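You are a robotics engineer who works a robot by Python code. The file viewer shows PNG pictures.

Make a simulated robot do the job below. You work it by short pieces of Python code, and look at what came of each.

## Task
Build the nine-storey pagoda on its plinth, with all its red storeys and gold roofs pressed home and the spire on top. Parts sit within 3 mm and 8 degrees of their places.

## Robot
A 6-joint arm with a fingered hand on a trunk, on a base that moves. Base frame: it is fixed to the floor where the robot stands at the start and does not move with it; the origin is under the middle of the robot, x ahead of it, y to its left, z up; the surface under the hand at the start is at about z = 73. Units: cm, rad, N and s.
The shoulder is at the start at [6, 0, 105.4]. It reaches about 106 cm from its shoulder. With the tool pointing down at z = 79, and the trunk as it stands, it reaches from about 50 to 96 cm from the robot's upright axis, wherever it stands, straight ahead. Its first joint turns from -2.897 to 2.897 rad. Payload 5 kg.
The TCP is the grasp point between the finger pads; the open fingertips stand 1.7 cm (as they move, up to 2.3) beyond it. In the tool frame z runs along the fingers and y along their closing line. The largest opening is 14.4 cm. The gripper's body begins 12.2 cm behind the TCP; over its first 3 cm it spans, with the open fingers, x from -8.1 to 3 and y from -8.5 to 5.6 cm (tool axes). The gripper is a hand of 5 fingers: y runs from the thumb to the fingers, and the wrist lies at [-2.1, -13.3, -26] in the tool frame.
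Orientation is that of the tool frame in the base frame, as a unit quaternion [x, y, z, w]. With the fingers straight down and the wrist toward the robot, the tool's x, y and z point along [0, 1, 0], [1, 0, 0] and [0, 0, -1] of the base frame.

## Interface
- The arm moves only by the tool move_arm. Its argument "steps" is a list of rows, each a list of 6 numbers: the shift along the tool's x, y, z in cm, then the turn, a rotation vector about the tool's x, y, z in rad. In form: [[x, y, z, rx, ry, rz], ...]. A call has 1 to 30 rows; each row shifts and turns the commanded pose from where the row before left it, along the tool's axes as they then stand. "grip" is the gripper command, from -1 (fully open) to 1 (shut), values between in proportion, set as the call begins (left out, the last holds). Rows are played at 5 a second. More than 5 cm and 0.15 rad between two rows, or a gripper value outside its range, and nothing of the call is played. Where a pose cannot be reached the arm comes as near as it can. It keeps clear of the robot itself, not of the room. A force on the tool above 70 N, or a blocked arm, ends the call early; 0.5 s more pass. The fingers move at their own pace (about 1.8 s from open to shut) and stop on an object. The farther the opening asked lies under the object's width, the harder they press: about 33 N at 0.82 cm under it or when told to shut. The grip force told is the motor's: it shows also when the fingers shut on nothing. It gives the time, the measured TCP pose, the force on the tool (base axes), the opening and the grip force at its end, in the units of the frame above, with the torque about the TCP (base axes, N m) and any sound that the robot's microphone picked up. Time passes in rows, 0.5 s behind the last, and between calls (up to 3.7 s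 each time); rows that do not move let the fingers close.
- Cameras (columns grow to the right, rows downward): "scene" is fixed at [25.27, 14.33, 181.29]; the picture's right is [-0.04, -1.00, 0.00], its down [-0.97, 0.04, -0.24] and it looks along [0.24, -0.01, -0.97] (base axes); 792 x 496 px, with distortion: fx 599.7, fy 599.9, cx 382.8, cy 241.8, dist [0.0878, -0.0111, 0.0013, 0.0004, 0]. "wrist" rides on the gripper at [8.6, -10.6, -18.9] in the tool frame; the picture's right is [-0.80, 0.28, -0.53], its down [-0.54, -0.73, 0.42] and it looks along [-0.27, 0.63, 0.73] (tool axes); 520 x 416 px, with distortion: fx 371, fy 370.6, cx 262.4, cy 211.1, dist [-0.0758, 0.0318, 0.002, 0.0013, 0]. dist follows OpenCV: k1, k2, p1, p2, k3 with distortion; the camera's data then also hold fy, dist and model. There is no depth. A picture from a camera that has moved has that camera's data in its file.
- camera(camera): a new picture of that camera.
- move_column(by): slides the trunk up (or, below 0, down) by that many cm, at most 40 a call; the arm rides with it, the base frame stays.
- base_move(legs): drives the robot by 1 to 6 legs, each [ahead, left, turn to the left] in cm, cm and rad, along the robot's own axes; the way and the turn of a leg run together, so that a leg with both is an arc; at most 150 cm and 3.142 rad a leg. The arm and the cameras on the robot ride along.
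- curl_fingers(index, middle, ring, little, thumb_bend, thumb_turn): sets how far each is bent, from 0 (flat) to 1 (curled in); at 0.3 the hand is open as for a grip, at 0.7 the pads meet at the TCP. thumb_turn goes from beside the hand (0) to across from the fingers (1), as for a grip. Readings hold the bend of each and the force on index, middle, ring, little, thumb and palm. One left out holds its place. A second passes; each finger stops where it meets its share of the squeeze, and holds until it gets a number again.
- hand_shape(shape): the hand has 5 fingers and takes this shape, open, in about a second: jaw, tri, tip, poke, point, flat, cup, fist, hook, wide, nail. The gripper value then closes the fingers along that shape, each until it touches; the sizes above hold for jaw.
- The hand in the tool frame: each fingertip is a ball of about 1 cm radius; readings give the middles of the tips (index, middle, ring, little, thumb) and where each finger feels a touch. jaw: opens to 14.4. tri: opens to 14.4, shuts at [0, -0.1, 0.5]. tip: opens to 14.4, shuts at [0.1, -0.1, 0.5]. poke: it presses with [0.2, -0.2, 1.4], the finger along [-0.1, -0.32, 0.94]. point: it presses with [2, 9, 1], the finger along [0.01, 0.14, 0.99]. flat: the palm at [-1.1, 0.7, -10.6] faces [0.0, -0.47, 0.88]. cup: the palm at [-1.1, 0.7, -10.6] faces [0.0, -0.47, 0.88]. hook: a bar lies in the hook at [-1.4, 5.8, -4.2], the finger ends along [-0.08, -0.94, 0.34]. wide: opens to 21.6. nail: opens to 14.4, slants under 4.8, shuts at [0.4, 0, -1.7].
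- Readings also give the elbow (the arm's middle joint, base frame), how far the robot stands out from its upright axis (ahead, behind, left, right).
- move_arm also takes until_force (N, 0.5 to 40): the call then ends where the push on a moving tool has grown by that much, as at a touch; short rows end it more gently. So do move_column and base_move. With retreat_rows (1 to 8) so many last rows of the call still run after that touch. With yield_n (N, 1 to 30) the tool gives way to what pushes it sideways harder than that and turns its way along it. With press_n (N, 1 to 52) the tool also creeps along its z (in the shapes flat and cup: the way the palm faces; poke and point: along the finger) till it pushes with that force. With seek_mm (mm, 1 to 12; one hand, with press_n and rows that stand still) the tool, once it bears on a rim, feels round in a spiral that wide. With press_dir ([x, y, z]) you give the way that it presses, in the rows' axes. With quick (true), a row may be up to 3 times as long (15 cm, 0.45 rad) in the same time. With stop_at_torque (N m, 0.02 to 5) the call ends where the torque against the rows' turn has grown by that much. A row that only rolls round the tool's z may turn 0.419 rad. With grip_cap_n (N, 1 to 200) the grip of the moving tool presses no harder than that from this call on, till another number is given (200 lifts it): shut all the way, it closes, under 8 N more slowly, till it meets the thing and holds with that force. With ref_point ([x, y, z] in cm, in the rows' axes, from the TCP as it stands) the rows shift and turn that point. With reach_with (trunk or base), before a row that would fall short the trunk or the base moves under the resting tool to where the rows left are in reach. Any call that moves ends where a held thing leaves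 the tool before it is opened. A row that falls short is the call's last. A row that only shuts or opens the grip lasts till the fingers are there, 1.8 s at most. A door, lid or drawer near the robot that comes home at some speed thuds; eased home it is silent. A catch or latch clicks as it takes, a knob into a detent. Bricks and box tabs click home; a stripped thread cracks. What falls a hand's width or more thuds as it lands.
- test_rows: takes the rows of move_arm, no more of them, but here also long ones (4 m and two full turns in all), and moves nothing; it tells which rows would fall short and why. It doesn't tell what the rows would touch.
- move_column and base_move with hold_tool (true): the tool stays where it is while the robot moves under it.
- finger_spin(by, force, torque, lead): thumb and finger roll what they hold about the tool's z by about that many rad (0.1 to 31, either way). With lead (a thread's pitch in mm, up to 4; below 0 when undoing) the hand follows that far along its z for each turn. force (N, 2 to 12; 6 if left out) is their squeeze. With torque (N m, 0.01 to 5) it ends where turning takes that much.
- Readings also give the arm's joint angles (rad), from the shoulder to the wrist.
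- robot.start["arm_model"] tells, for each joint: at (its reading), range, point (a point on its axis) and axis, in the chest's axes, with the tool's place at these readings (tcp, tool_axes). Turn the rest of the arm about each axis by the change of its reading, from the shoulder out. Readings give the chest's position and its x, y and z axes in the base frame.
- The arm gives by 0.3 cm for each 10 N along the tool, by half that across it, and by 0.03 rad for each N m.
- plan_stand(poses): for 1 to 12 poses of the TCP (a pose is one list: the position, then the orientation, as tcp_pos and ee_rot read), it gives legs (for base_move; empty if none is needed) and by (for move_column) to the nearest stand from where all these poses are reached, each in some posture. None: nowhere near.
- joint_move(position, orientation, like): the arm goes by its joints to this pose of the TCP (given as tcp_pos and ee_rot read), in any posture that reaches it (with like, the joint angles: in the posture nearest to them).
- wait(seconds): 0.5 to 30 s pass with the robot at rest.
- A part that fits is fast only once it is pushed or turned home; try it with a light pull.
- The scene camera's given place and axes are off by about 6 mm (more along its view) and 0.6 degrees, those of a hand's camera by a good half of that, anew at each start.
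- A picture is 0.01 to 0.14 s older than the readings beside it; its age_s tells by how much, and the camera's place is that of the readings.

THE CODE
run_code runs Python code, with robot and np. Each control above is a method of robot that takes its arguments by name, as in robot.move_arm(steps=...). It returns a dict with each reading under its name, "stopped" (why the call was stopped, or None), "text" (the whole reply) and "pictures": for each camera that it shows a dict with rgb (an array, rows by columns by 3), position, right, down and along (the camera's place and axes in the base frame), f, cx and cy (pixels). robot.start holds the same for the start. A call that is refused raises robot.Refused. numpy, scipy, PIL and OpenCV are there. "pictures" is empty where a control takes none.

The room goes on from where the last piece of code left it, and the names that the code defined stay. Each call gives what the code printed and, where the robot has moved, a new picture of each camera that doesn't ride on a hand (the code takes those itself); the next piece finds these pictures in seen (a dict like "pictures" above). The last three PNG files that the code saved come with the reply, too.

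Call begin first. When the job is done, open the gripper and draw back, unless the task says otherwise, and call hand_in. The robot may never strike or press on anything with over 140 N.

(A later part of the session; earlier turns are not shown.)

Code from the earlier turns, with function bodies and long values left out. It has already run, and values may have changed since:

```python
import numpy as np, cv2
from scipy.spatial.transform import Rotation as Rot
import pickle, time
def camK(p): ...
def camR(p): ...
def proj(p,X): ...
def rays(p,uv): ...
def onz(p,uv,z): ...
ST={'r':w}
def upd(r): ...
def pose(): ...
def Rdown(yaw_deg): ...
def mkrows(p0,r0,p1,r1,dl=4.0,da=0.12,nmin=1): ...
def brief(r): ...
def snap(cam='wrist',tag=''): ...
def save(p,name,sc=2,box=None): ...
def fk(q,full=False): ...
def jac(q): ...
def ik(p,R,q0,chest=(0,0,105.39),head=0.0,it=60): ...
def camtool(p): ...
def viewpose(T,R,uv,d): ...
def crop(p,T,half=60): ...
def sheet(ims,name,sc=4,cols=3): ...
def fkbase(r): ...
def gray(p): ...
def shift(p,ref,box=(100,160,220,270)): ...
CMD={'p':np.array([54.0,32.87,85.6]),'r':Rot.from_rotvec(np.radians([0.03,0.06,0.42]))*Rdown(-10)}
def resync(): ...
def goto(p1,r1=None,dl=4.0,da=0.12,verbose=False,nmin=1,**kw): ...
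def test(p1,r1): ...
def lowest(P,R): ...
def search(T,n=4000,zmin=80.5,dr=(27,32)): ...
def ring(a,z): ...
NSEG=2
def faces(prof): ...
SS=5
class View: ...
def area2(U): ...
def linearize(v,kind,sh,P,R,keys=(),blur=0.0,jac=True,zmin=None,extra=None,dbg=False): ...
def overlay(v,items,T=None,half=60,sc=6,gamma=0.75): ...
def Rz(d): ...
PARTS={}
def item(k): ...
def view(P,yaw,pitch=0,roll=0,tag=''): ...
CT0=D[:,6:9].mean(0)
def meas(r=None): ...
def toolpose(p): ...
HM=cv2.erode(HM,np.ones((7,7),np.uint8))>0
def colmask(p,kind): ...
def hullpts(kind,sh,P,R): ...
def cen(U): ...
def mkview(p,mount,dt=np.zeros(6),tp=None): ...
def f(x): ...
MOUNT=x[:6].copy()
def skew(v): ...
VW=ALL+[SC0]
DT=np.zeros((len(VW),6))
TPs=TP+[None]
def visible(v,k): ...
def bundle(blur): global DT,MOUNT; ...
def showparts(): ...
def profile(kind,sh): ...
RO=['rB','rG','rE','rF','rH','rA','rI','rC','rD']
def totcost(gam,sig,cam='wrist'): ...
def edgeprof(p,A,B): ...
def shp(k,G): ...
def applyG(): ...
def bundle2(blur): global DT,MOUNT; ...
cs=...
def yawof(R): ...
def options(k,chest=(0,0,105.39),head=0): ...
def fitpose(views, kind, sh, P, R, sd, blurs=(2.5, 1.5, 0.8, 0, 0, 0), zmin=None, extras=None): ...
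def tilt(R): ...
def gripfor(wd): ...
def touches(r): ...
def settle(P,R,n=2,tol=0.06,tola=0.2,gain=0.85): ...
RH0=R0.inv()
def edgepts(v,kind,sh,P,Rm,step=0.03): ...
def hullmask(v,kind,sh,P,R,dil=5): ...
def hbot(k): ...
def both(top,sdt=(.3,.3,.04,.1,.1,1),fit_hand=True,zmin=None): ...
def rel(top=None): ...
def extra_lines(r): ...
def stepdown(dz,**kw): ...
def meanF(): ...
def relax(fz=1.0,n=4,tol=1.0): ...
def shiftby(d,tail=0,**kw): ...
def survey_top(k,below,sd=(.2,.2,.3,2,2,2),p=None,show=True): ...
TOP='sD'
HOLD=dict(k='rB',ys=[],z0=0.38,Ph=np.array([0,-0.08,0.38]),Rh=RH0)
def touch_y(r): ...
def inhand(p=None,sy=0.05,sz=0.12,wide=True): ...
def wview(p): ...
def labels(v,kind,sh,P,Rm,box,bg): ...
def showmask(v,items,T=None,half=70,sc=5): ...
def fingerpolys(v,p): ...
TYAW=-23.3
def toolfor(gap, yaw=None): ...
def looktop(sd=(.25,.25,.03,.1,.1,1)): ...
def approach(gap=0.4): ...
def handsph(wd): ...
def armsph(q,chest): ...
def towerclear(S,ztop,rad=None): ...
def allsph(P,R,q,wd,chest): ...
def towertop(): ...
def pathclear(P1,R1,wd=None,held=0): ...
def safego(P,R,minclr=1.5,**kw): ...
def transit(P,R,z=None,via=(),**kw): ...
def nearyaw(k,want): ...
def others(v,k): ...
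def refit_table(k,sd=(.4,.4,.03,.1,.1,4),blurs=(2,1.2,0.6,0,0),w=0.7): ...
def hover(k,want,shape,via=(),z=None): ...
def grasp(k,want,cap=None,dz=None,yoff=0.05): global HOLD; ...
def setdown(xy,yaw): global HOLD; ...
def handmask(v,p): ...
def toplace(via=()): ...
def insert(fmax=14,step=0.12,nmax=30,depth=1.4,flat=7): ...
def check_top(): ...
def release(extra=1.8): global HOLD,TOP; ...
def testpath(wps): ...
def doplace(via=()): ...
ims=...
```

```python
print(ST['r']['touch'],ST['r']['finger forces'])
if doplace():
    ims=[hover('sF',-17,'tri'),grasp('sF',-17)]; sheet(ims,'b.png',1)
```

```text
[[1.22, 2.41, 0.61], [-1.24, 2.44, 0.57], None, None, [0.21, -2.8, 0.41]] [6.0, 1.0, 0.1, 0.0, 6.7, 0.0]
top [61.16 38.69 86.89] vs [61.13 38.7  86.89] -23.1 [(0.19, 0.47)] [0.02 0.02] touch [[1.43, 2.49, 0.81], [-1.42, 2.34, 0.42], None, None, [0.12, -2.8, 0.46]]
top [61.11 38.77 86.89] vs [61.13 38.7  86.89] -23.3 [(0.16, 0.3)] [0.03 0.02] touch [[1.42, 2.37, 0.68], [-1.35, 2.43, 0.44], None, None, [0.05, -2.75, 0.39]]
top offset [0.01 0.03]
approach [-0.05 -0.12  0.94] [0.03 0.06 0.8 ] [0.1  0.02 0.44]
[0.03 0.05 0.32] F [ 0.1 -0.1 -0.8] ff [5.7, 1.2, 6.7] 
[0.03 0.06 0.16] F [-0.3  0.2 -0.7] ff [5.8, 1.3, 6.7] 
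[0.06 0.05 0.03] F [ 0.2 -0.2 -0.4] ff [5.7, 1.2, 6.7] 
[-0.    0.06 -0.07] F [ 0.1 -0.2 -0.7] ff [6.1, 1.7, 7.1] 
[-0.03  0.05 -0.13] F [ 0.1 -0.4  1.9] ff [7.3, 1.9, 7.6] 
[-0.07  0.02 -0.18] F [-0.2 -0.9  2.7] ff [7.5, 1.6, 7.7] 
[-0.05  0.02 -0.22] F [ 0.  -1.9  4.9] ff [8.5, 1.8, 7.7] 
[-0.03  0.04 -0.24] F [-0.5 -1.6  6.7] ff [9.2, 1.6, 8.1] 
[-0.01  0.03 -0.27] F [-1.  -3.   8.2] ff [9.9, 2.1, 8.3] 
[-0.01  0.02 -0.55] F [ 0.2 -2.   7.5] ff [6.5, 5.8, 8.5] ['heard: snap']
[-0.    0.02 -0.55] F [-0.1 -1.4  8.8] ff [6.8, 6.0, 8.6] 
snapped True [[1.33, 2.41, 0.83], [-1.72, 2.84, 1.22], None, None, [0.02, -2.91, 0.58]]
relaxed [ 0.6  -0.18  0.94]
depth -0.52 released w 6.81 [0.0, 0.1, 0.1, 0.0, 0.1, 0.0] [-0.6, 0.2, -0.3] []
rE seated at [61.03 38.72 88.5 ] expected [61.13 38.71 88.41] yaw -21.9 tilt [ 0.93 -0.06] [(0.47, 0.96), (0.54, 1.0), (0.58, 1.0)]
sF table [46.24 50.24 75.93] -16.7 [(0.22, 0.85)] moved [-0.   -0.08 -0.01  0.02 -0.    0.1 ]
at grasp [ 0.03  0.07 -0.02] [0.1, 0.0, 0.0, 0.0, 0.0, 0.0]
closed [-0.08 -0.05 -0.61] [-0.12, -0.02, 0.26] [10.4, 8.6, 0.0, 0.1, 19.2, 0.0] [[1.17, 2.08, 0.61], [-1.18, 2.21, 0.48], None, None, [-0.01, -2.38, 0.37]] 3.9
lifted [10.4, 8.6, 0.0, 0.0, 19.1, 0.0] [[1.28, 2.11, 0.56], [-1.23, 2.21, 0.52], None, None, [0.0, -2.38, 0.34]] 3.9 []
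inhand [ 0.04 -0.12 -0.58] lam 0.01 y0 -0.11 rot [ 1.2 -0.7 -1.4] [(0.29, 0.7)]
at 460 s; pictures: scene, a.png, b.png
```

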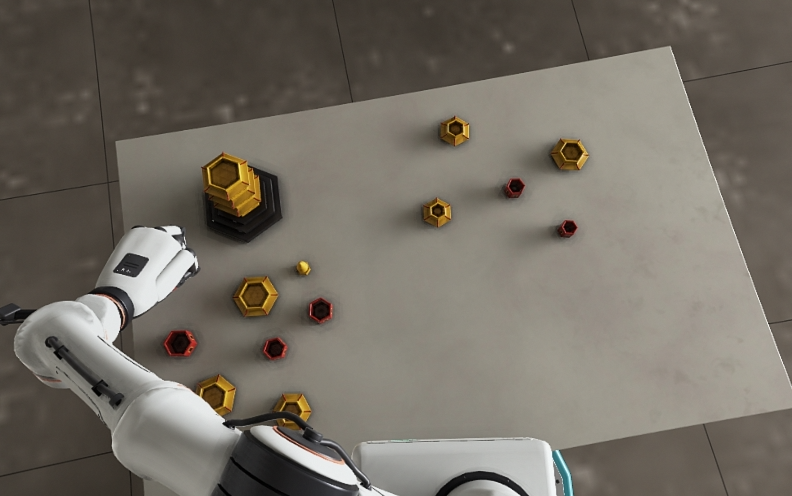

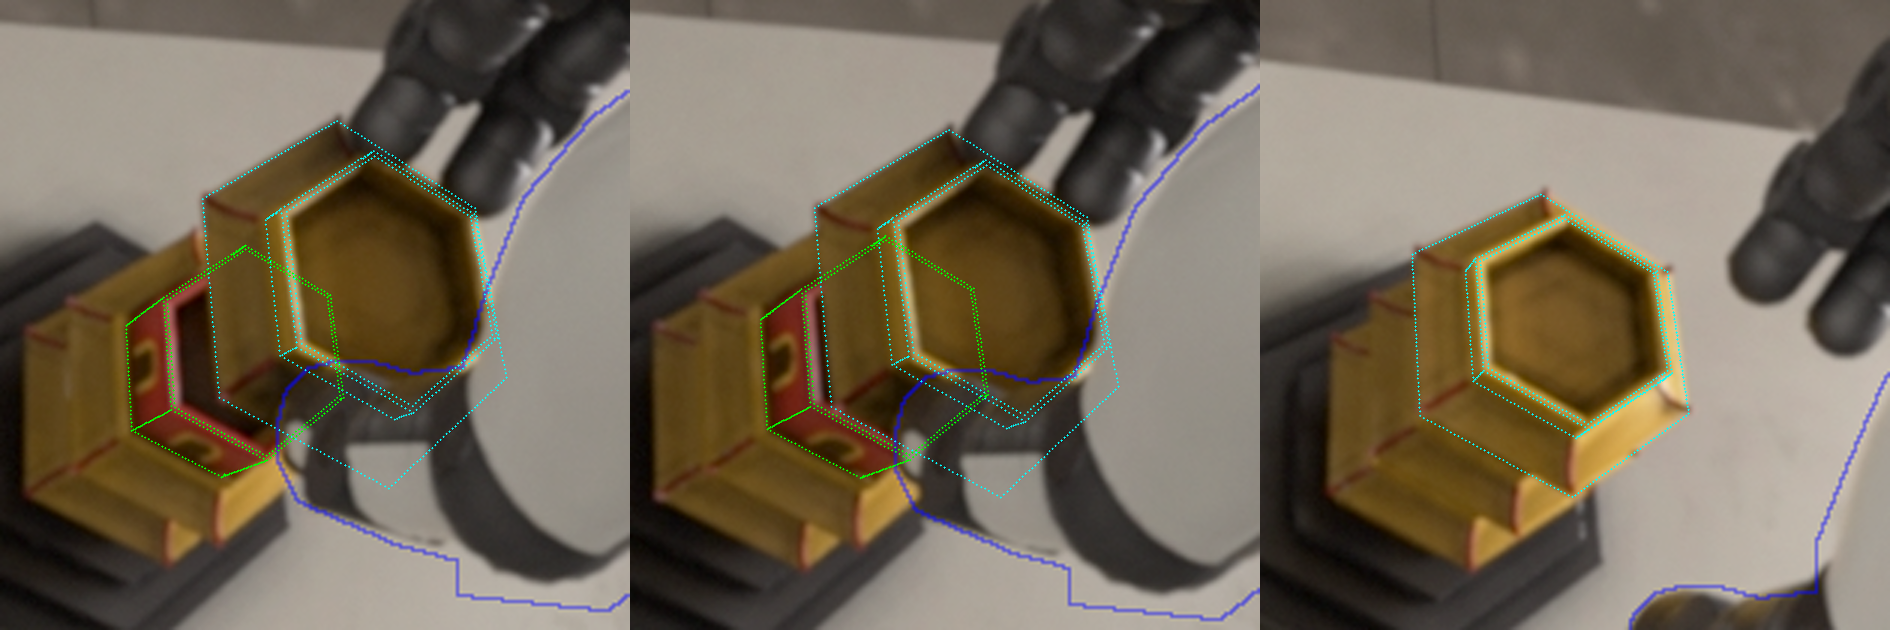

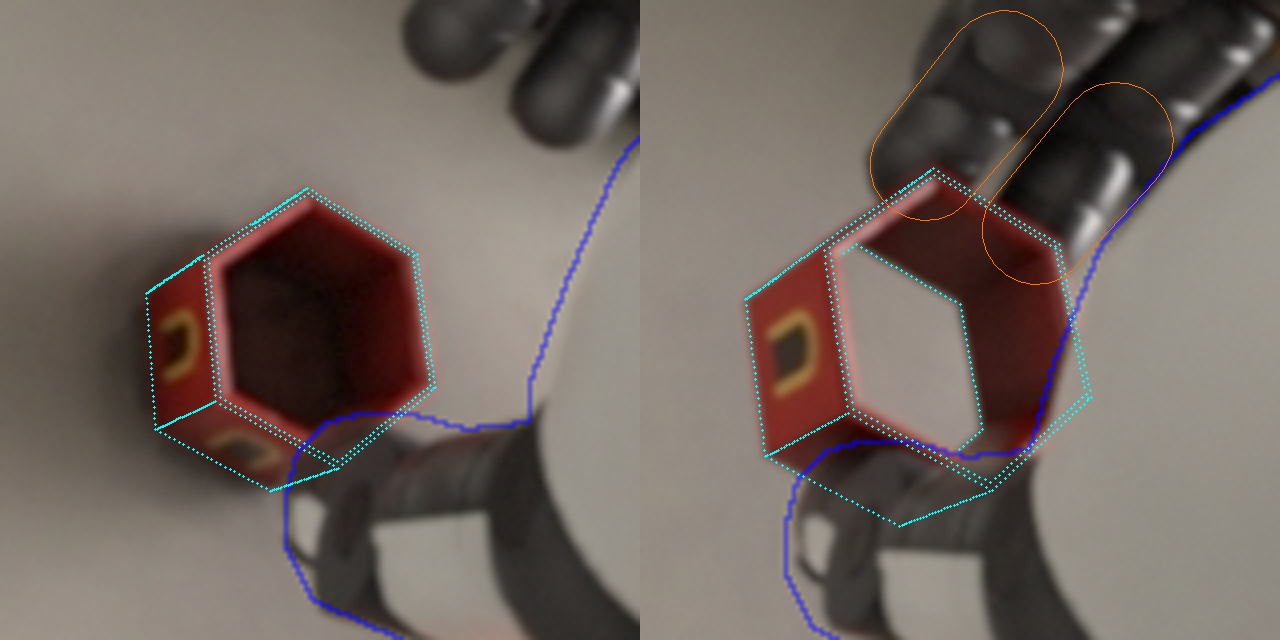

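```python
def insert(fmax=13,step=0.12,nmax=36,depth=1.3,flat=5,fend=7.5):
    snapped=False
    for i in range(nmax):
        r=shiftby(np.array([0,0,-step]),tail=3);F=np.array(r.get('mean force',r['force']));e=rel();x=extra_lines(r)
        print(e,'F',F.round(1),'ff',[r['finger forces'][j] for j in(0,1,4)],x if x else '')
        if any('snap' in l or 'click' in l for l in x): snapped=True
        if r['stopped']: resync(); break
        if snapped and F[2]>fend: break
        if F[2]>fmax or np.hypot(*F[:2])>flat or e[2]<-depth: break
        if np.hypot(*F[:2])>0.95:
            r=shiftby(np.r_[np.clip(F[:2]*0.03,-0.07,0.07),0]); x=extra_lines(r)
            if x: print('   ',x)
            if any('snap' in l or 'click' in l for l in x): snapped=True
    print('snapped',snapped,ST['r'].get('touch'))
    return snapped
if doplace():
    ims=[hover('rF',-58,'tri'),grasp('rF',-58,yoff=0.1)]; goto(CMD['p']+[0,0,1.5]); ims.append(inhand(wide=False)); sheet(ims,'b.png',1)
```

```text
top [61.07 38.63 88.41] vs [61.13 38.71 88.41] -22.3 [(0.52, 0.65)] [0.01 0.01] touch [[1.24, 2.18, 0.58], [-1.16, 2.28, 0.5], None, None, [-0.01, -2.38, 0.4]]
top [61.14 38.58 88.41] vs [61.13 38.71 88.41] -22.1 [(0.47, 0.59)] [0.01 0.01] touch [[1.2, 2.14, 0.58], [-1.24, 2.22, 0.49], None, None, [-0.05, -2.44, 0.38]]
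top offset [-0.02 -0.11]
approach [ 0.04 -0.1   0.86] [-0.01 -0.09  0.66] [ 0.04 -0.04  0.34]
[-0.02  0.    0.26] F [-0.   0.1 -0.5] ff [10.2, 8.6, 18.8] 
[0.01 0.02 0.19] F [-0.3 -0.2  1.2] ff [10.3, 8.7, 19.0] 
[ 0.01 -0.01  0.12] F [ 0.1 -0.4  2.3] ff [11.7, 8.2, 20.2] 
[-0.02 -0.04 -0.27] F [-0.9  0.4 -0.1] ff [10.7, 8.0, 19.9] 
[-0.04 -0.07 -0.29] F [-0.2 -0.   0.4] ff [11.0, 8.1, 19.8] 
[ 0.01  0.01 -0.38] F [-1.4  0.2  0.1] ff [11.1, 7.6, 20.2] 
[-0.06 -0.02 -0.5 ] F [-0.3 -0.3 -0.2] ff [11.6, 7.4, 19.8] 
[ 0.01 -0.06 -0.68] F [-0.2 -0.3 -0.2] ff [11.8, 7.5, 19.5] 
[-0.04 -0.   -0.8 ] F [-0.6 -1.4  1. ] ff [11.1, 7.7, 19.9] ['heard: snap']
[-0.01  0.04 -0.73] F [ 0.  -0.4  2.6] ff [11.5, 7.8, 19.2] 
[-0.01 -0.01 -0.72] F [-0.3 -0.8  4. ] ff [11.6, 8.1, 19.3] 
[ 0.04  0.02 -0.67] F [-0.3 -0.9  6. ] ff [11.6, 8.0, 19.4] 
[ 0.04  0.02 -0.74] F [-0.4 -1.2  7.8] ff [11.8, 8.2, 19.8] 
snapped True [[1.18, 2.18, 0.55], [-1.12, 2.17, 0.46], None, None, [-0.04, -2.53, 0.37]]
relaxed [0.43 0.69 1.23]
depth -0.69 released w 6.3 [0.1, 0.0, 0.0, 0.0, 0.0, 0.0] [0.1, -1.0, 0.0] []
sF seated at [61.08 38.71 90.64] expected [61.12 38.66 90.56] yaw -23.0 tilt [ 1.49 -0.58] [(0.26, 1.0), (0.33, 1.0), (0.43, 1.0)]
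rF table [43.21 36.14 75.09] 2.1 [(0.35, 0.8)] moved [-0.01  0.04  0.01 -0.02  0.01  0.18]
at grasp [ 0.02 -0.03 -0.02] [0.0, 0.0, 0.0, 0.0, 0.0, 0.0]
closed [-0.   -0.23  0.42] [-0.06, -0.26, 2.28] [6.9, 1.2, 0.0, 0.1, 7.6, 0.1] [[1.45, 2.34, 1.05], [-1.51, 2.55, 0.95], None, None, [-0.05, -2.75, 0.63]] 4.35
lifted [6.4, 1.1, 0.0, 0.1, 7.2, 0.1] [[1.33, 2.26, 0.7], [-1.24, 2.25, 0.6], None, None, [-0.05, -2.69, 0.52]] 4.35 []
inhand [-0.01 -0.22  0.46] lam -0.17 y0 -0.22 rot [ 2.1  1.6 -3.3] [(0.24, 0.65)]
inhand [-0.01 -0.21  0.48] lam -0.19 y0 -0.21 rot [ 2.2  1.5 -3.3] [(0.26, 0.65)]
at 502 s; pictures: scene, a.png, b.png
```

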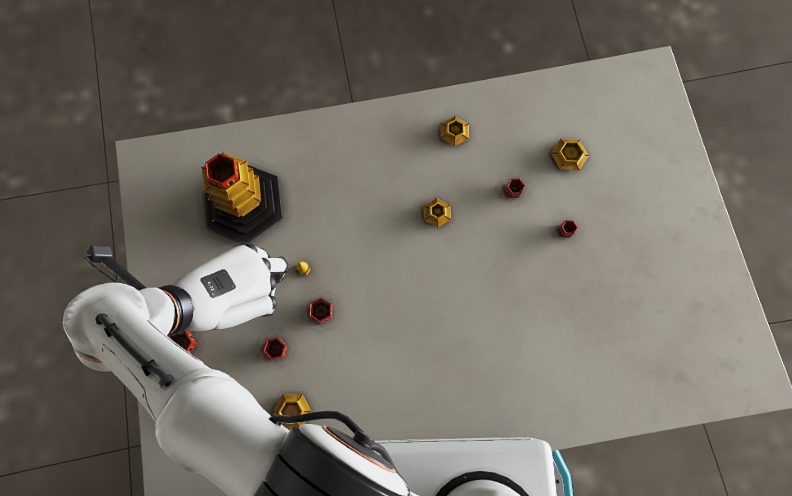

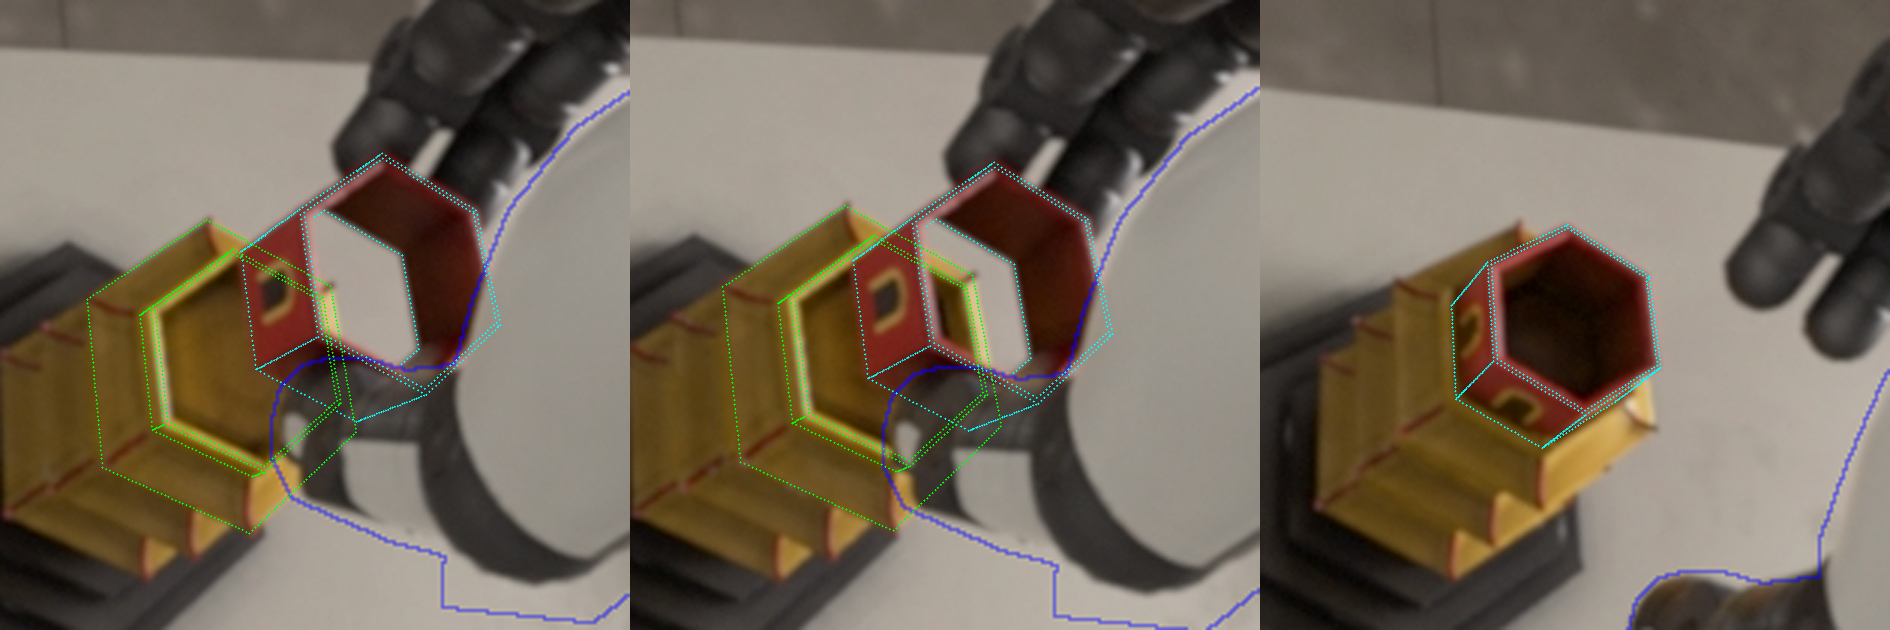

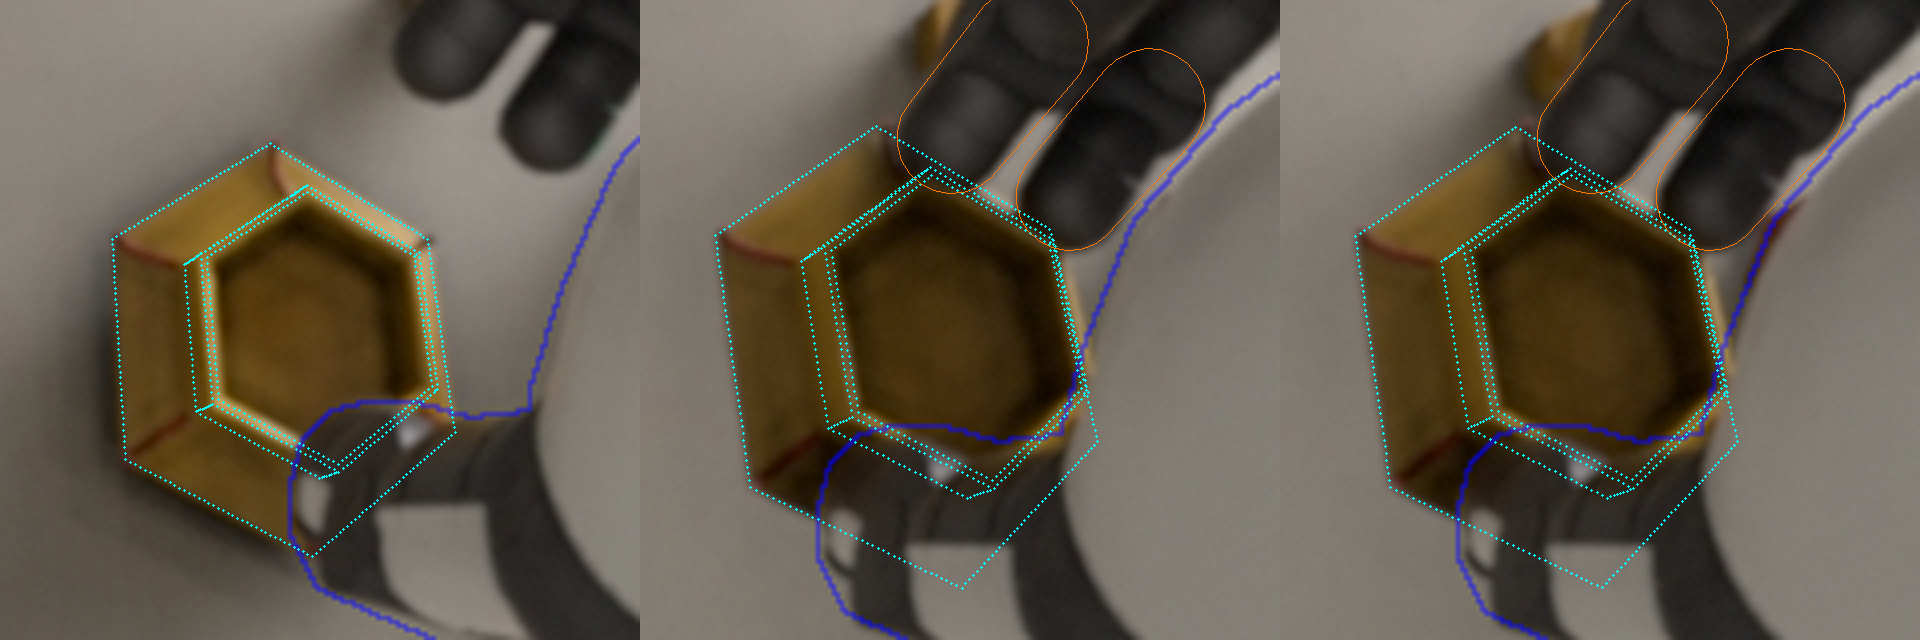

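```python
PARTS['sF']['P']=np.array([61.11,38.69,90.63])
def inhand(p=None,sy=0.05,sz=0.12,wide=True,verbose=False):
    p=p or snap(); v=wview(p); Pt,Rt=toolpose(p); o=PARTS[HOLD['k']]
    ty=touch_y(p['r'])
    if ty is not None: HOLD['ys'].append(ty)
    y0=np.mean(HOLD['ys'][-3:]) if HOLD['ys'] else HOLD['Ph'][1]
    best=None
    starts=[(0,0,0,0,0),(0.15,0,0,0,0),(-0.15,0,0,0,0),(0,0.2,0,0,0),(0,-0.2,0,0,0),(0,0,0,0,4),(0,0,0,0,-4),(0,0,0,-4,0),(0,0,0,4,0),(0,0,4,0,0),(0,0,-4,0,0)] if wide else [(0,0,0,0,0)]
    for dx,dz,rx,ry,rz in starts:
        P,R,inf=fitpose(v,o['kind'],o['sh'],Pt+Rt.apply([HOLD['Ph'][0]+dx,y0,HOLD['z0']+dz]),Rt*Rot.from_rotvec(np.radians([rx,ry,rz]))*HOLD['Rh'],sd=[.25,.25,.2,3,3,4],blurs=(1.5,0.8,0,0))
        L=linearize(v,o['kind'],o['sh'],P,R,jac=False)
        if verbose: print(Rt.inv().apply(P-Pt).round(2),np.degrees((Rt.inv()*R*RH0.inv()).as_rotvec()).round(1),round(L['cost'],3))
        if best is None or L['cost']<best[2]: best=(P,R,L['cost'])
    P,R,inf=fitpose(v,o['kind'],o['sh'],best[0],best[1],sd=[.25,.25,.2,3,3,4],blurs=(0,0))
    im=showmask(v,[(o['kind'],o['sh'],P,R)],half=80,sc=4)
    Ph,Rh=Rt.inv().apply(P-Pt),Rt.inv()*R
    d=Ph-(CT0+MOUNT[:3]);d/=np.linalg.norm(d)
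    lam=(d[1]*(y0-Ph[1])/sy**2+d[2]*(HOLD['z0']-Ph[2])/sz**2)/(d[1]**2/sy**2+d[2]**2/sz**2+1/0.25**2)
    HOLD['Ph'],HOLD['Rh']=Ph+lam*d,Rh
    print('inhand',HOLD['Ph'].round(2),'lam %.2f y0 %.2f'%(lam,y0),'rot',np.degrees((Rh*RH0.inv()).as_rotvec()).round(1),inf['cost'])
    return im
transit([42,8,84],Rdown(-60),z=88,dl=3,da=0.09)
im=inhand(verbose=True); sheet([im[100:560,40:520]],'a.png',2); print(ST['r']['touch'],ST['r']['finger forces'])
```

```text
[-0.04 -0.19  0.49] [ 3.3 -0.3 -2. ] 0.253
[-0.07 -0.15  0.59] [ 3.3  0.2 -2.2] 0.238
[-0.03 -0.2   0.46] [ 3.4 -0.3 -2. ] 0.257
[-0.07 -0.15  0.61] [ 3.9  0.6 -2.1] 0.223
[-0.01 -0.24  0.36] [ 3.4 -0.6 -1.8] 0.264
[-0.03 -0.21  0.45] [ 3.3 -0.5 -2. ] 0.259
[-0.07 -0.16  0.59] [ 3.8  0.7 -2.1] 0.226
[-0.05 -0.17  0.52] [ 3.  -0.6 -2.2] 0.256
[-0.07 -0.17  0.58] [ 3.4  0.6 -2.2] 0.235
[-0.06 -0.18  0.56] [ 4.1  0.8 -2. ] 0.225
[-0.05 -0.17  0.52] [ 2.5 -0.7 -2.2] 0.257
inhand [-0.01 -0.23  0.47] lam -0.19 y0 -0.23 rot [ 3.8  0.5 -2.1] [(0.22, 0.64)]
[[1.3, 2.09, 0.74], [-1.31, 2.25, 0.58], None, None, [0.08, -2.7, 0.45]] [6.4, 0.9, 0.1, 0.0, 7.2, 0.1]
at 507 s; pictures: scene, a.png
```

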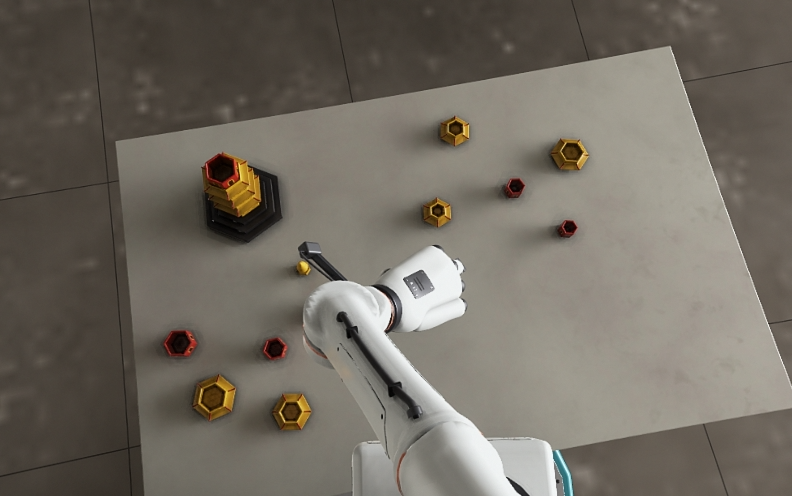

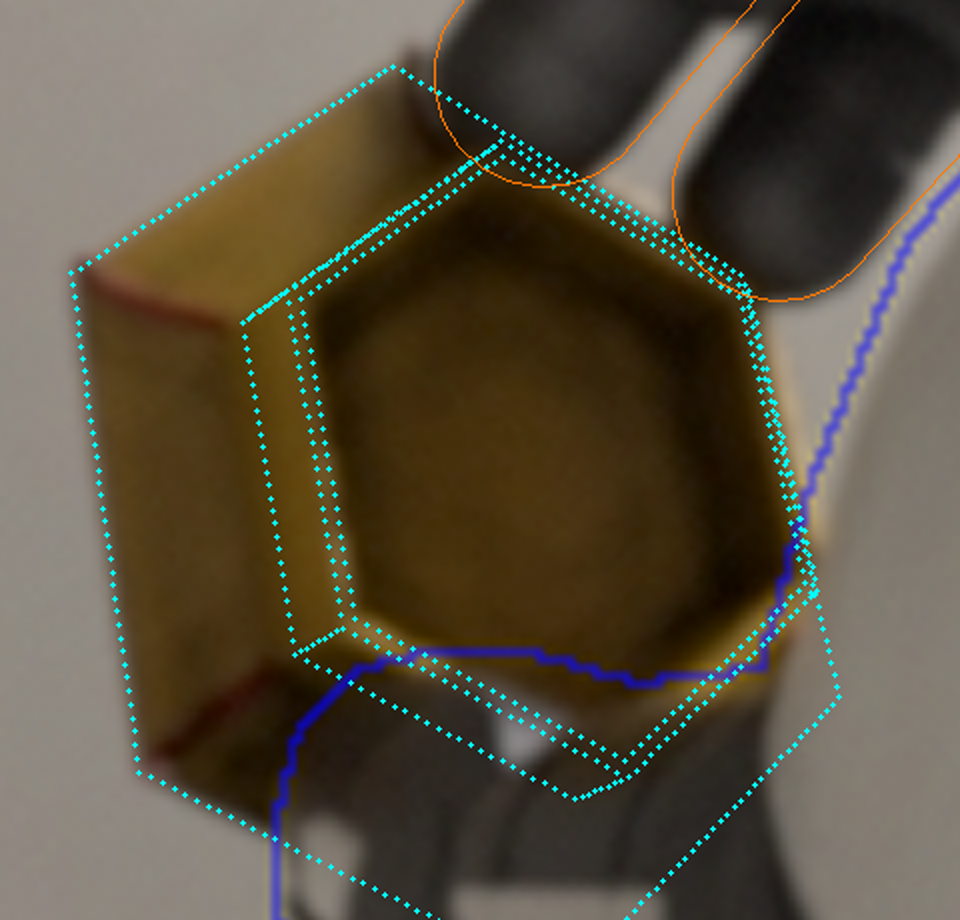

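```python
_prof1=profile
def profile(kind,sh):
    if kind!='r' or 'et' not in sh: return _prof1(kind,sh)
    a=sh['a'];t0=sh['t0'];t=sh['t'];cd=sh['cd'];ae=a+sh['e'];ht=sh['he']-sh['et']
    return [(ae,-sh['he'],1),(ae,-ht,1),(a+sh['e']*0.55,-ht*0.8-sh['hc']*0.2,0),(a,-sh['hc'],1),(a,0,1),(a-t0,0,1)],[(a-t,-sh['d'],0),(a-t,-cd,1),(a-t0,0,1)]
import inspect
def labels(v,kind,sh,P,Rm,box,bg):
    outer,inner=profile(kind,sh)
    def pix(X): return ((v.proj(X@Rm.T+P)-box[:2]+0.5)*SS-0.5)
    def ip(U): return np.round(U*16).astype(np.int32)
    L=bg.copy(); U=pix(faces(outer)); ar=area2(U); n=19; I=ip(U)
    kf={'r':(len(outer)-3)*6*NSEG,'s':0,'p':0}[kind]
    for k in range(len(U)):
        if k==kf:
            for j,F in enumerate(getattr(v,'fing',[])): cv2.fillConvexPoly(L,ip((F-box[:2]+0.5)*SS-0.5),17+j,8,4)
        if ar[k]<0: cv2.fillConvexPoly(L,I[k],n+k,8,4)
    n+=len(U)
    Li=np.full_like(L,n); n+=1; U=pix(faces(inner)); ar=area2(U); I=ip(U)
    for k in range(len(U)):
        if ar[k]>0: cv2.fillConvexPoly(Li,I[k],n+k,8,4)
    n+=len(U)
    M=np.zeros_like(L); cv2.fillConvexPoly(M,ip(pix(ring(*inner[-1][:2])[:6])),1,8,4)
    np.copyto(L,Li,where=M>0)
    return L,n
NOW=PARTS; PARTS=pickle.load(open('state.pkl','rb'))['PARTS']
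try:
    keys=['a','e','he','et','hc','t0','t','cd']; dsh=dict.fromkeys(keys,0.0); dz=0
    for k in RO: PARTS[k]['sh'].update(et=0.13,he=1.45,cd=0.15,t=0.3)
    for it in range(4):
        H=np.eye(9)*100;g=np.zeros(9);cc=[]
        for i,k,_,_ in cs:
            if k not in RO or VW[i]['cam']!='wrist': continue
            v=mkview(VW[i],MOUNT,DT[i],TPs[i]);v.mask=HM
            L=linearize(v,*item(k),keys=keys,extra=others(v,k))
            if L is None: continue
            idx=[2]+list(range(6,14)); H+=L['H'][np.ix_(idx,idx)];g+=L['g'][idx];cc.append(L['cost'])
        d=1.3*np.linalg.solve(H,g)
        for k in RO:
            PARTS[k]['P'][2]+=d[0]
            for j,q in enumerate(keys): PARTS[k]['sh'][q]+=d[1+j]
        print(np.mean(cc).round(3),PARTS['rB']['P'][2].round(2),{a:round(float(b),3) for a,b in PARTS['rB']['sh'].items()})
    NEWSH={k:dict(PARTS[k]['sh']) for k in RO}
finally:
    PARTS=NOW
```

```text
0.38 75.07 {'a': 2.949, 'e': 1.151, 'he': 1.523, 'hc': 0.764, 't0': 0.11, 't': 0.269, 'cd': 0.108, 'd': 0.905, 'et': 0.192}
0.375 75.08 {'a': 2.95, 'e': 1.154, 'he': 1.541, 'hc': 0.768, 't0': 0.103, 't': 0.264, 'cd': 0.09, 'd': 0.905, 'et': 0.185}
0.375 75.07 {'a': 2.951, 'e': 1.158, 'he': 1.564, 'hc': 0.764, 't0': 0.101, 't': 0.263, 'cd': 0.083, 'd': 0.905, 'et': 0.189}
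0.375 75.07 {'a': 2.951, 'e': 1.164, 'he': 1.589, 'hc': 0.765, 't0': 0.098, 't': 0.263, 'cd': 0.076, 'd': 0.905, 'et': 0.199}
at 507 s; pictures: none, as the robot has not moved
```

```python
for k in RO: PARTS[k]['sh']=dict(NEWSH[k],he=1.55,et=0.19,e=NEWSH[k]['e']-0.008,cd=0.1)
im=inhand(); sheet([im[100:560,40:520]],'c.png',1.5)
def check_top():
    o=PARTS[TOP]; R=Rdown(TYAW); vs_=[]
    for off in([-1,-1,0],[-4,-3,-1],[-5,1.5,-1]):
        P=o['P']+[0,0,6]+R.apply([off[0],off[1],0])+[0,0,off[2]]; goto(P,R); v=wview(snap()); v.fing=[]; vs_.append(v)
    P,R,inf=fitpose(vs_,*item(TOP),sd=[.3,.3,.12,1.5,1.5,2],zmin=-0.9 if o['kind']=='s' else None)
    print(TOP,'seated at',P.round(2),'expected',o['P'].round(2),'yaw',round(yawof(R),1),'tilt',tilt(R),inf['cost'])
    if np.linalg.norm(P-o['P'])>0.35: raise RuntimeError('top not where expected')
    o['P']+=(P-o['P'])*[0.4,0.4,0.4]
    return [showmask(vs_[1],[(o['kind'],o['sh'],P,R)],half=105,sc=4)]
if doplace(via=[((50,25),-45)]):
    ims=[hover('sH',-1,'tri'),grasp('sH',-1)]; sheet(ims,'b.png',1)
```

```text
inhand [-0.   -0.25  0.45] lam -0.07 y0 -0.25 rot [ 4.4  0.4 -1.9] [(0.22, 0.64)]
top [61.03 38.72 90.64] vs [61.11 38.69 90.63] -22.9 [(0.32, 0.52)] [0.01 0.02] touch [[1.27, 2.11, 0.68], [-1.36, 2.25, 0.75], None, None, [0.0, -2.71, 0.5]]
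top [61.14 38.72 90.62] vs [61.11 38.69 90.63] -22.9 [(0.23, 0.36)] [0.02 0.02] touch [[1.15, 2.07, 0.64], [-1.39, 2.32, 0.84], None, None, [0.04, -2.74, 0.44]]
top offset [-0.02  0.03]
approach [0.03 0.05 0.93] [0.04 0.15 0.7 ] [-0.01  0.03  0.47]
[0.07 0.08 0.33] F [-0.  -0.1 -0.4] ff [6.6, 0.9, 7.3] 
[-0.04  0.11  0.14] F [ 0.1 -0.1 -0.6] ff [6.4, 0.9, 7.0] 
[0.   0.03 0.03] F [-0.2 -0.1 -0.5] ff [6.1, 0.8, 6.8] 
[-0.01 -0.   -0.09] F [-0.1  0.1 -0.6] ff [6.2, 0.9, 6.9] 
[-0.01  0.03 -0.2 ] F [-0.2  0.2 -0. ] ff [6.3, 0.4, 6.9] 
[ 0.02  0.04 -0.19] F [-0.9 -0.   0.6] ff [6.3, 0.5, 7.0] 
[-0.03  0.11 -0.31] F [-1.5  0.6  1.9] ff [6.2, 0.5, 8.1] 
    ['heard: snap']
[-0.11  0.09 -0.46] F [-0.7  0.2  1.9] ff [6.3, 0.7, 8.5] 
[-0.08  0.11 -0.46] F [-0.6  0.2  4.8] ff [6.5, 0.9, 9.4] 
[-0.17  0.07 -0.49] F [-0.3 -0.4  6.3] ff [6.7, 1.0, 9.9] 
[-0.09  0.1  -0.52] F [-1.4 -0.3  8.3] ff [6.5, 0.9, 11.3] 
snapped True [[1.23, 2.1, 0.62], [-1.38, 2.15, 0.44], None, None, [-0.02, -2.92, 0.74]]
relaxed [-0.03 -0.09  1.17]
depth -0.49 released w 6.62 [0.0, 0.0, 0.0, 0.1, 0.0, 0.0] [0.0, 0.9, -0.8] []
rF seated at [61.08 38.74 92.19] expected [61.1  38.7  92.16] yaw -22.7 tilt [ 1.14 -0.22] [(0.44, 0.97), (0.57, 1.0), (0.64, 1.0)]
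sH table [35.22 48.63 75.84] -0.5 [(0.21, 0.88)] moved [ 0.01 -0.03 -0.01  0.02 -0.02  0.56]
at grasp [-0.03 -0.06  0.07] [0.0, 0.0, 0.0, 0.0, 0.0, 0.0]
closed [ 0.05 -0.04 -0.41] [-0.03, -0.02, 0.27] [9.3, 9.4, 0.0, 0.0, 18.7, 0.0] [[1.18, 1.95, 0.57], [-1.18, 2.02, 0.57], None, None, [-0.03, -2.18, 0.45]] 3.56
lifted [9.1, 9.8, 0.0, 0.1, 19.0, 0.1] [[1.19, 1.97, 0.61], [-1.17, 2.02, 0.59], None, None, [-0.11, -2.16, 0.39]] 3.56 []
inhand [-0.02 -0.09 -0.39] lam -0.01 y0 -0.08 rot [ 1.2  0.3 -0.3] [(0.27, 0.71)]
at 549 s; pictures: scene, c.png, a.png, b.png
```

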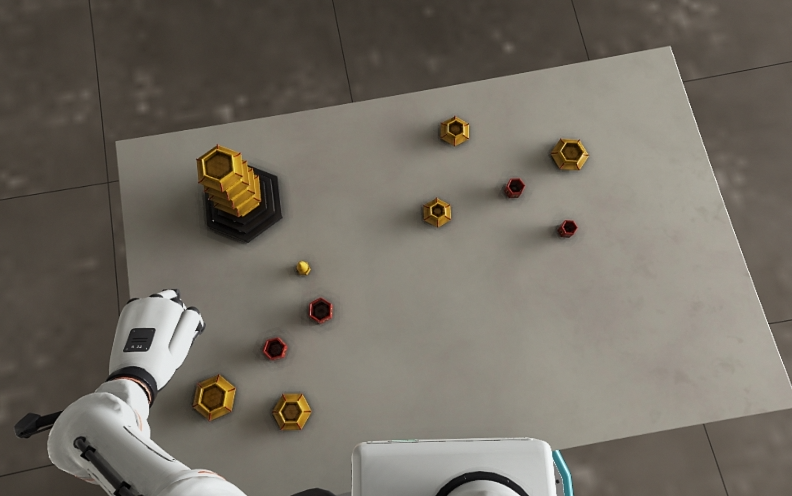

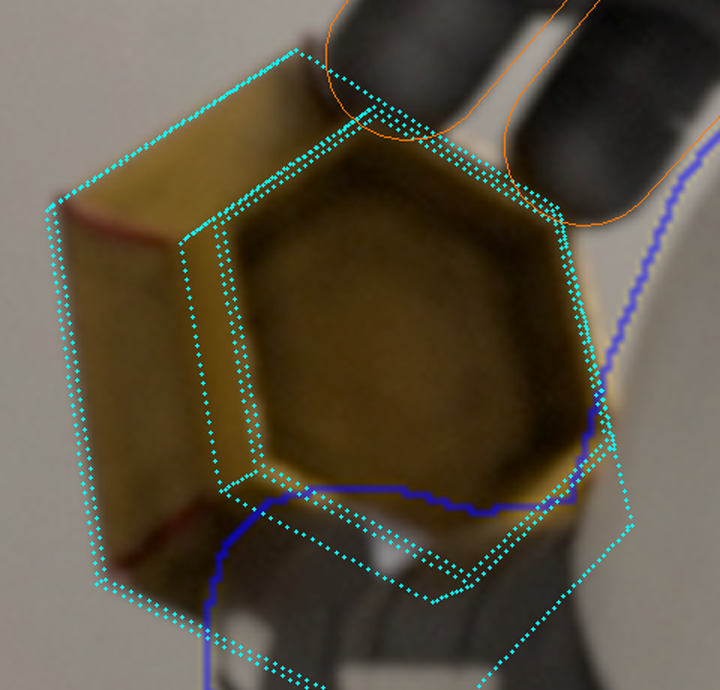

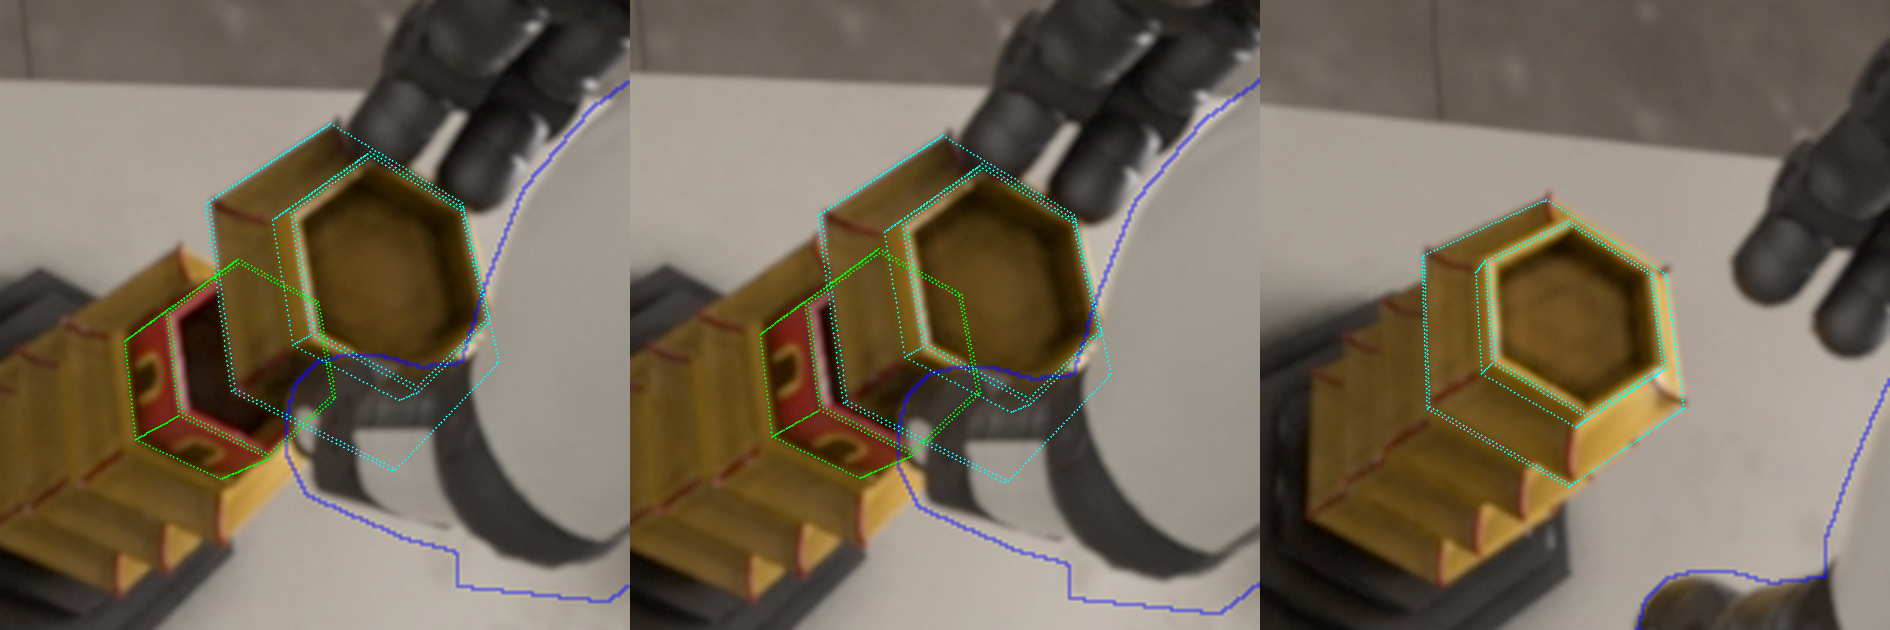

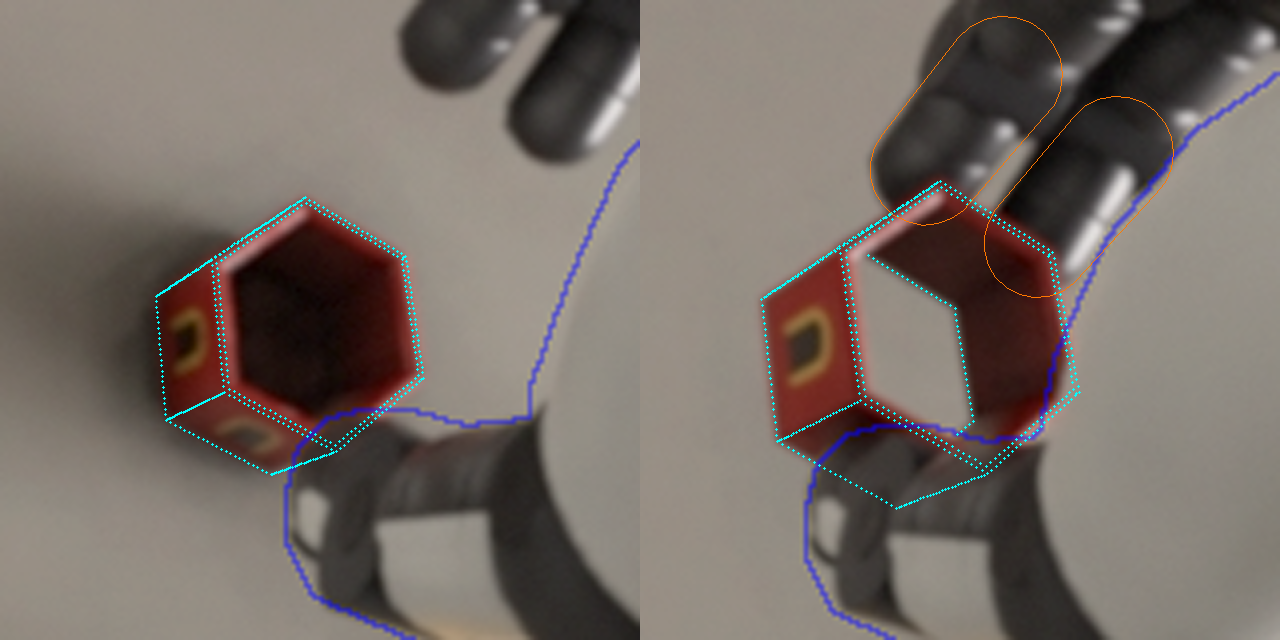

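```python
if doplace():
    ims=[hover('rH',21,'tri'),grasp('rH',21,yoff=0.1)]; goto(CMD['p']+[0,0,1.5]); ims.append(inhand(wide=False)); sheet(ims,'b.png',1)
```

```text
top [61.15 38.73 92.15] vs [61.09 38.72 92.18] -22.7 [(0.38, 0.7)] [0.01 0.01] touch [[1.19, 1.95, 0.58], [-1.16, 1.97, 0.57], None, None, [-0.01, -2.27, 0.38]]
top [61.12 38.72 92.17] vs [61.09 38.72 92.18] -22.6 [(0.42, 0.64)] [0.01 0.01] touch [[1.21, 1.97, 0.59], [-1.07, 1.97, 0.47], None, None, [0.03, -2.26, 0.41]]
top offset [0.04 0.  ]
approach [ 0.01 -0.04  0.82] [ 0.09 -0.02  0.62] [0.06 0.04 0.45]
[-0.   -0.01  0.21] F [0.1 0.  0. ] ff [9.0, 9.5, 18.6] 
[-0.08  0.02  0.07] F [0.1 0.  0.1] ff [8.9, 9.4, 18.5] 
[ 0.02 -0.05 -0.02] F [ 0.1  0.2 -0.1] ff [9.0, 9.5, 18.4] 
[-0.05 -0.02 -0.08] F [-0.4  0.3 -0.1] ff [9.1, 9.5, 18.4] 
[-0.06  0.03 -0.27] F [ 0.2  0.1 -0.2] ff [9.0, 9.6, 18.5] 
[-0.08  0.04 -0.37] F [-0.1  0.4 -0.4] ff [9.1, 9.6, 18.4] 
[-0.08  0.04 -0.37] F [ 0.6  0.3 -0.1] ff [9.1, 9.6, 18.5] 
[-0.08  0.04 -0.56] F [-0.1  0.1  0.1] ff [8.8, 10.4, 19.0] 
[-0.09  0.01 -0.69] F [ 0.9  0.2 -0.1] ff [8.8, 10.3, 19.0] 
[-0.05  0.05 -0.8 ] F [ 0.6 -0.2  0.9] ff [9.0, 10.4, 19.1] ['heard: snap']
[-0.04  0.07 -0.79] F [ 0.2 -0.4  2.3] ff [9.7, 10.0, 19.5] 
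[-0.06  0.06 -0.86] F [-0.9 -0.8  4.7] ff [10.7, 9.6, 20.5] 
[-0.06  0.06 -0.83] F [0.2 0.2 6. ] ff [11.0, 9.8, 20.5] 
[-0.05  0.08 -0.83] F [-0.3 -0.7  7.7] ff [11.0, 10.0, 20.8] 
snapped True [[1.27, 1.96, 0.47], [-1.16, 1.83, 0.51], None, None, [0.02, -2.34, 0.43]]
relaxed [0.25 0.55 1.59]
depth -0.83 released w 6.0 [0.0, 0.0, 0.0, 0.0, 0.1, 0.0] [0.1, 0.8, -0.2] []
sH seated at [61.1  38.74 94.16] expected [61.12 38.72 94.16] yaw -23.5 tilt [ 1.46 -0.73] [(0.3, 1.0), (0.33, 1.0), (0.41, 1.0)]
rH table [26.03 42.53 75.08] 21.2 [(0.34, 0.79)] moved [ 0.02 -0.05  0.01 -0.01  0.01  0.04]
at grasp [-0.01  0.07  0.05] [0.1, 0.1, 0.1, 0.0, 0.1, 0.0]
closed [-0.08 -0.15  0.49] [0.13, 0.34, 3.02] [3.0, 5.8, 0.0, 0.0, 8.0, 0.0] [[1.15, 1.76, 0.56], [-1.07, 2.11, 1.24], None, None, [0.04, -2.65, 0.43]] 3.8
lifted [3.1, 4.5, 0.0, 0.1, 7.4, 0.1] [[1.16, 1.85, 0.5], [-1.06, 1.86, 0.71], None, None, [-0.02, -2.61, 0.41]] 3.79 []
inhand [-0.02 -0.38  0.51] lam -0.08 y0 -0.38 rot [ 2.6 -0.6  1.2] [(0.35, 0.66)]
inhand [-0.02 -0.37  0.51] lam -0.06 y0 -0.37 rot [ 2.6 -0.6  1.2] [(0.37, 0.66)]
at 593 s; pictures: scene, a.png, b.png
```

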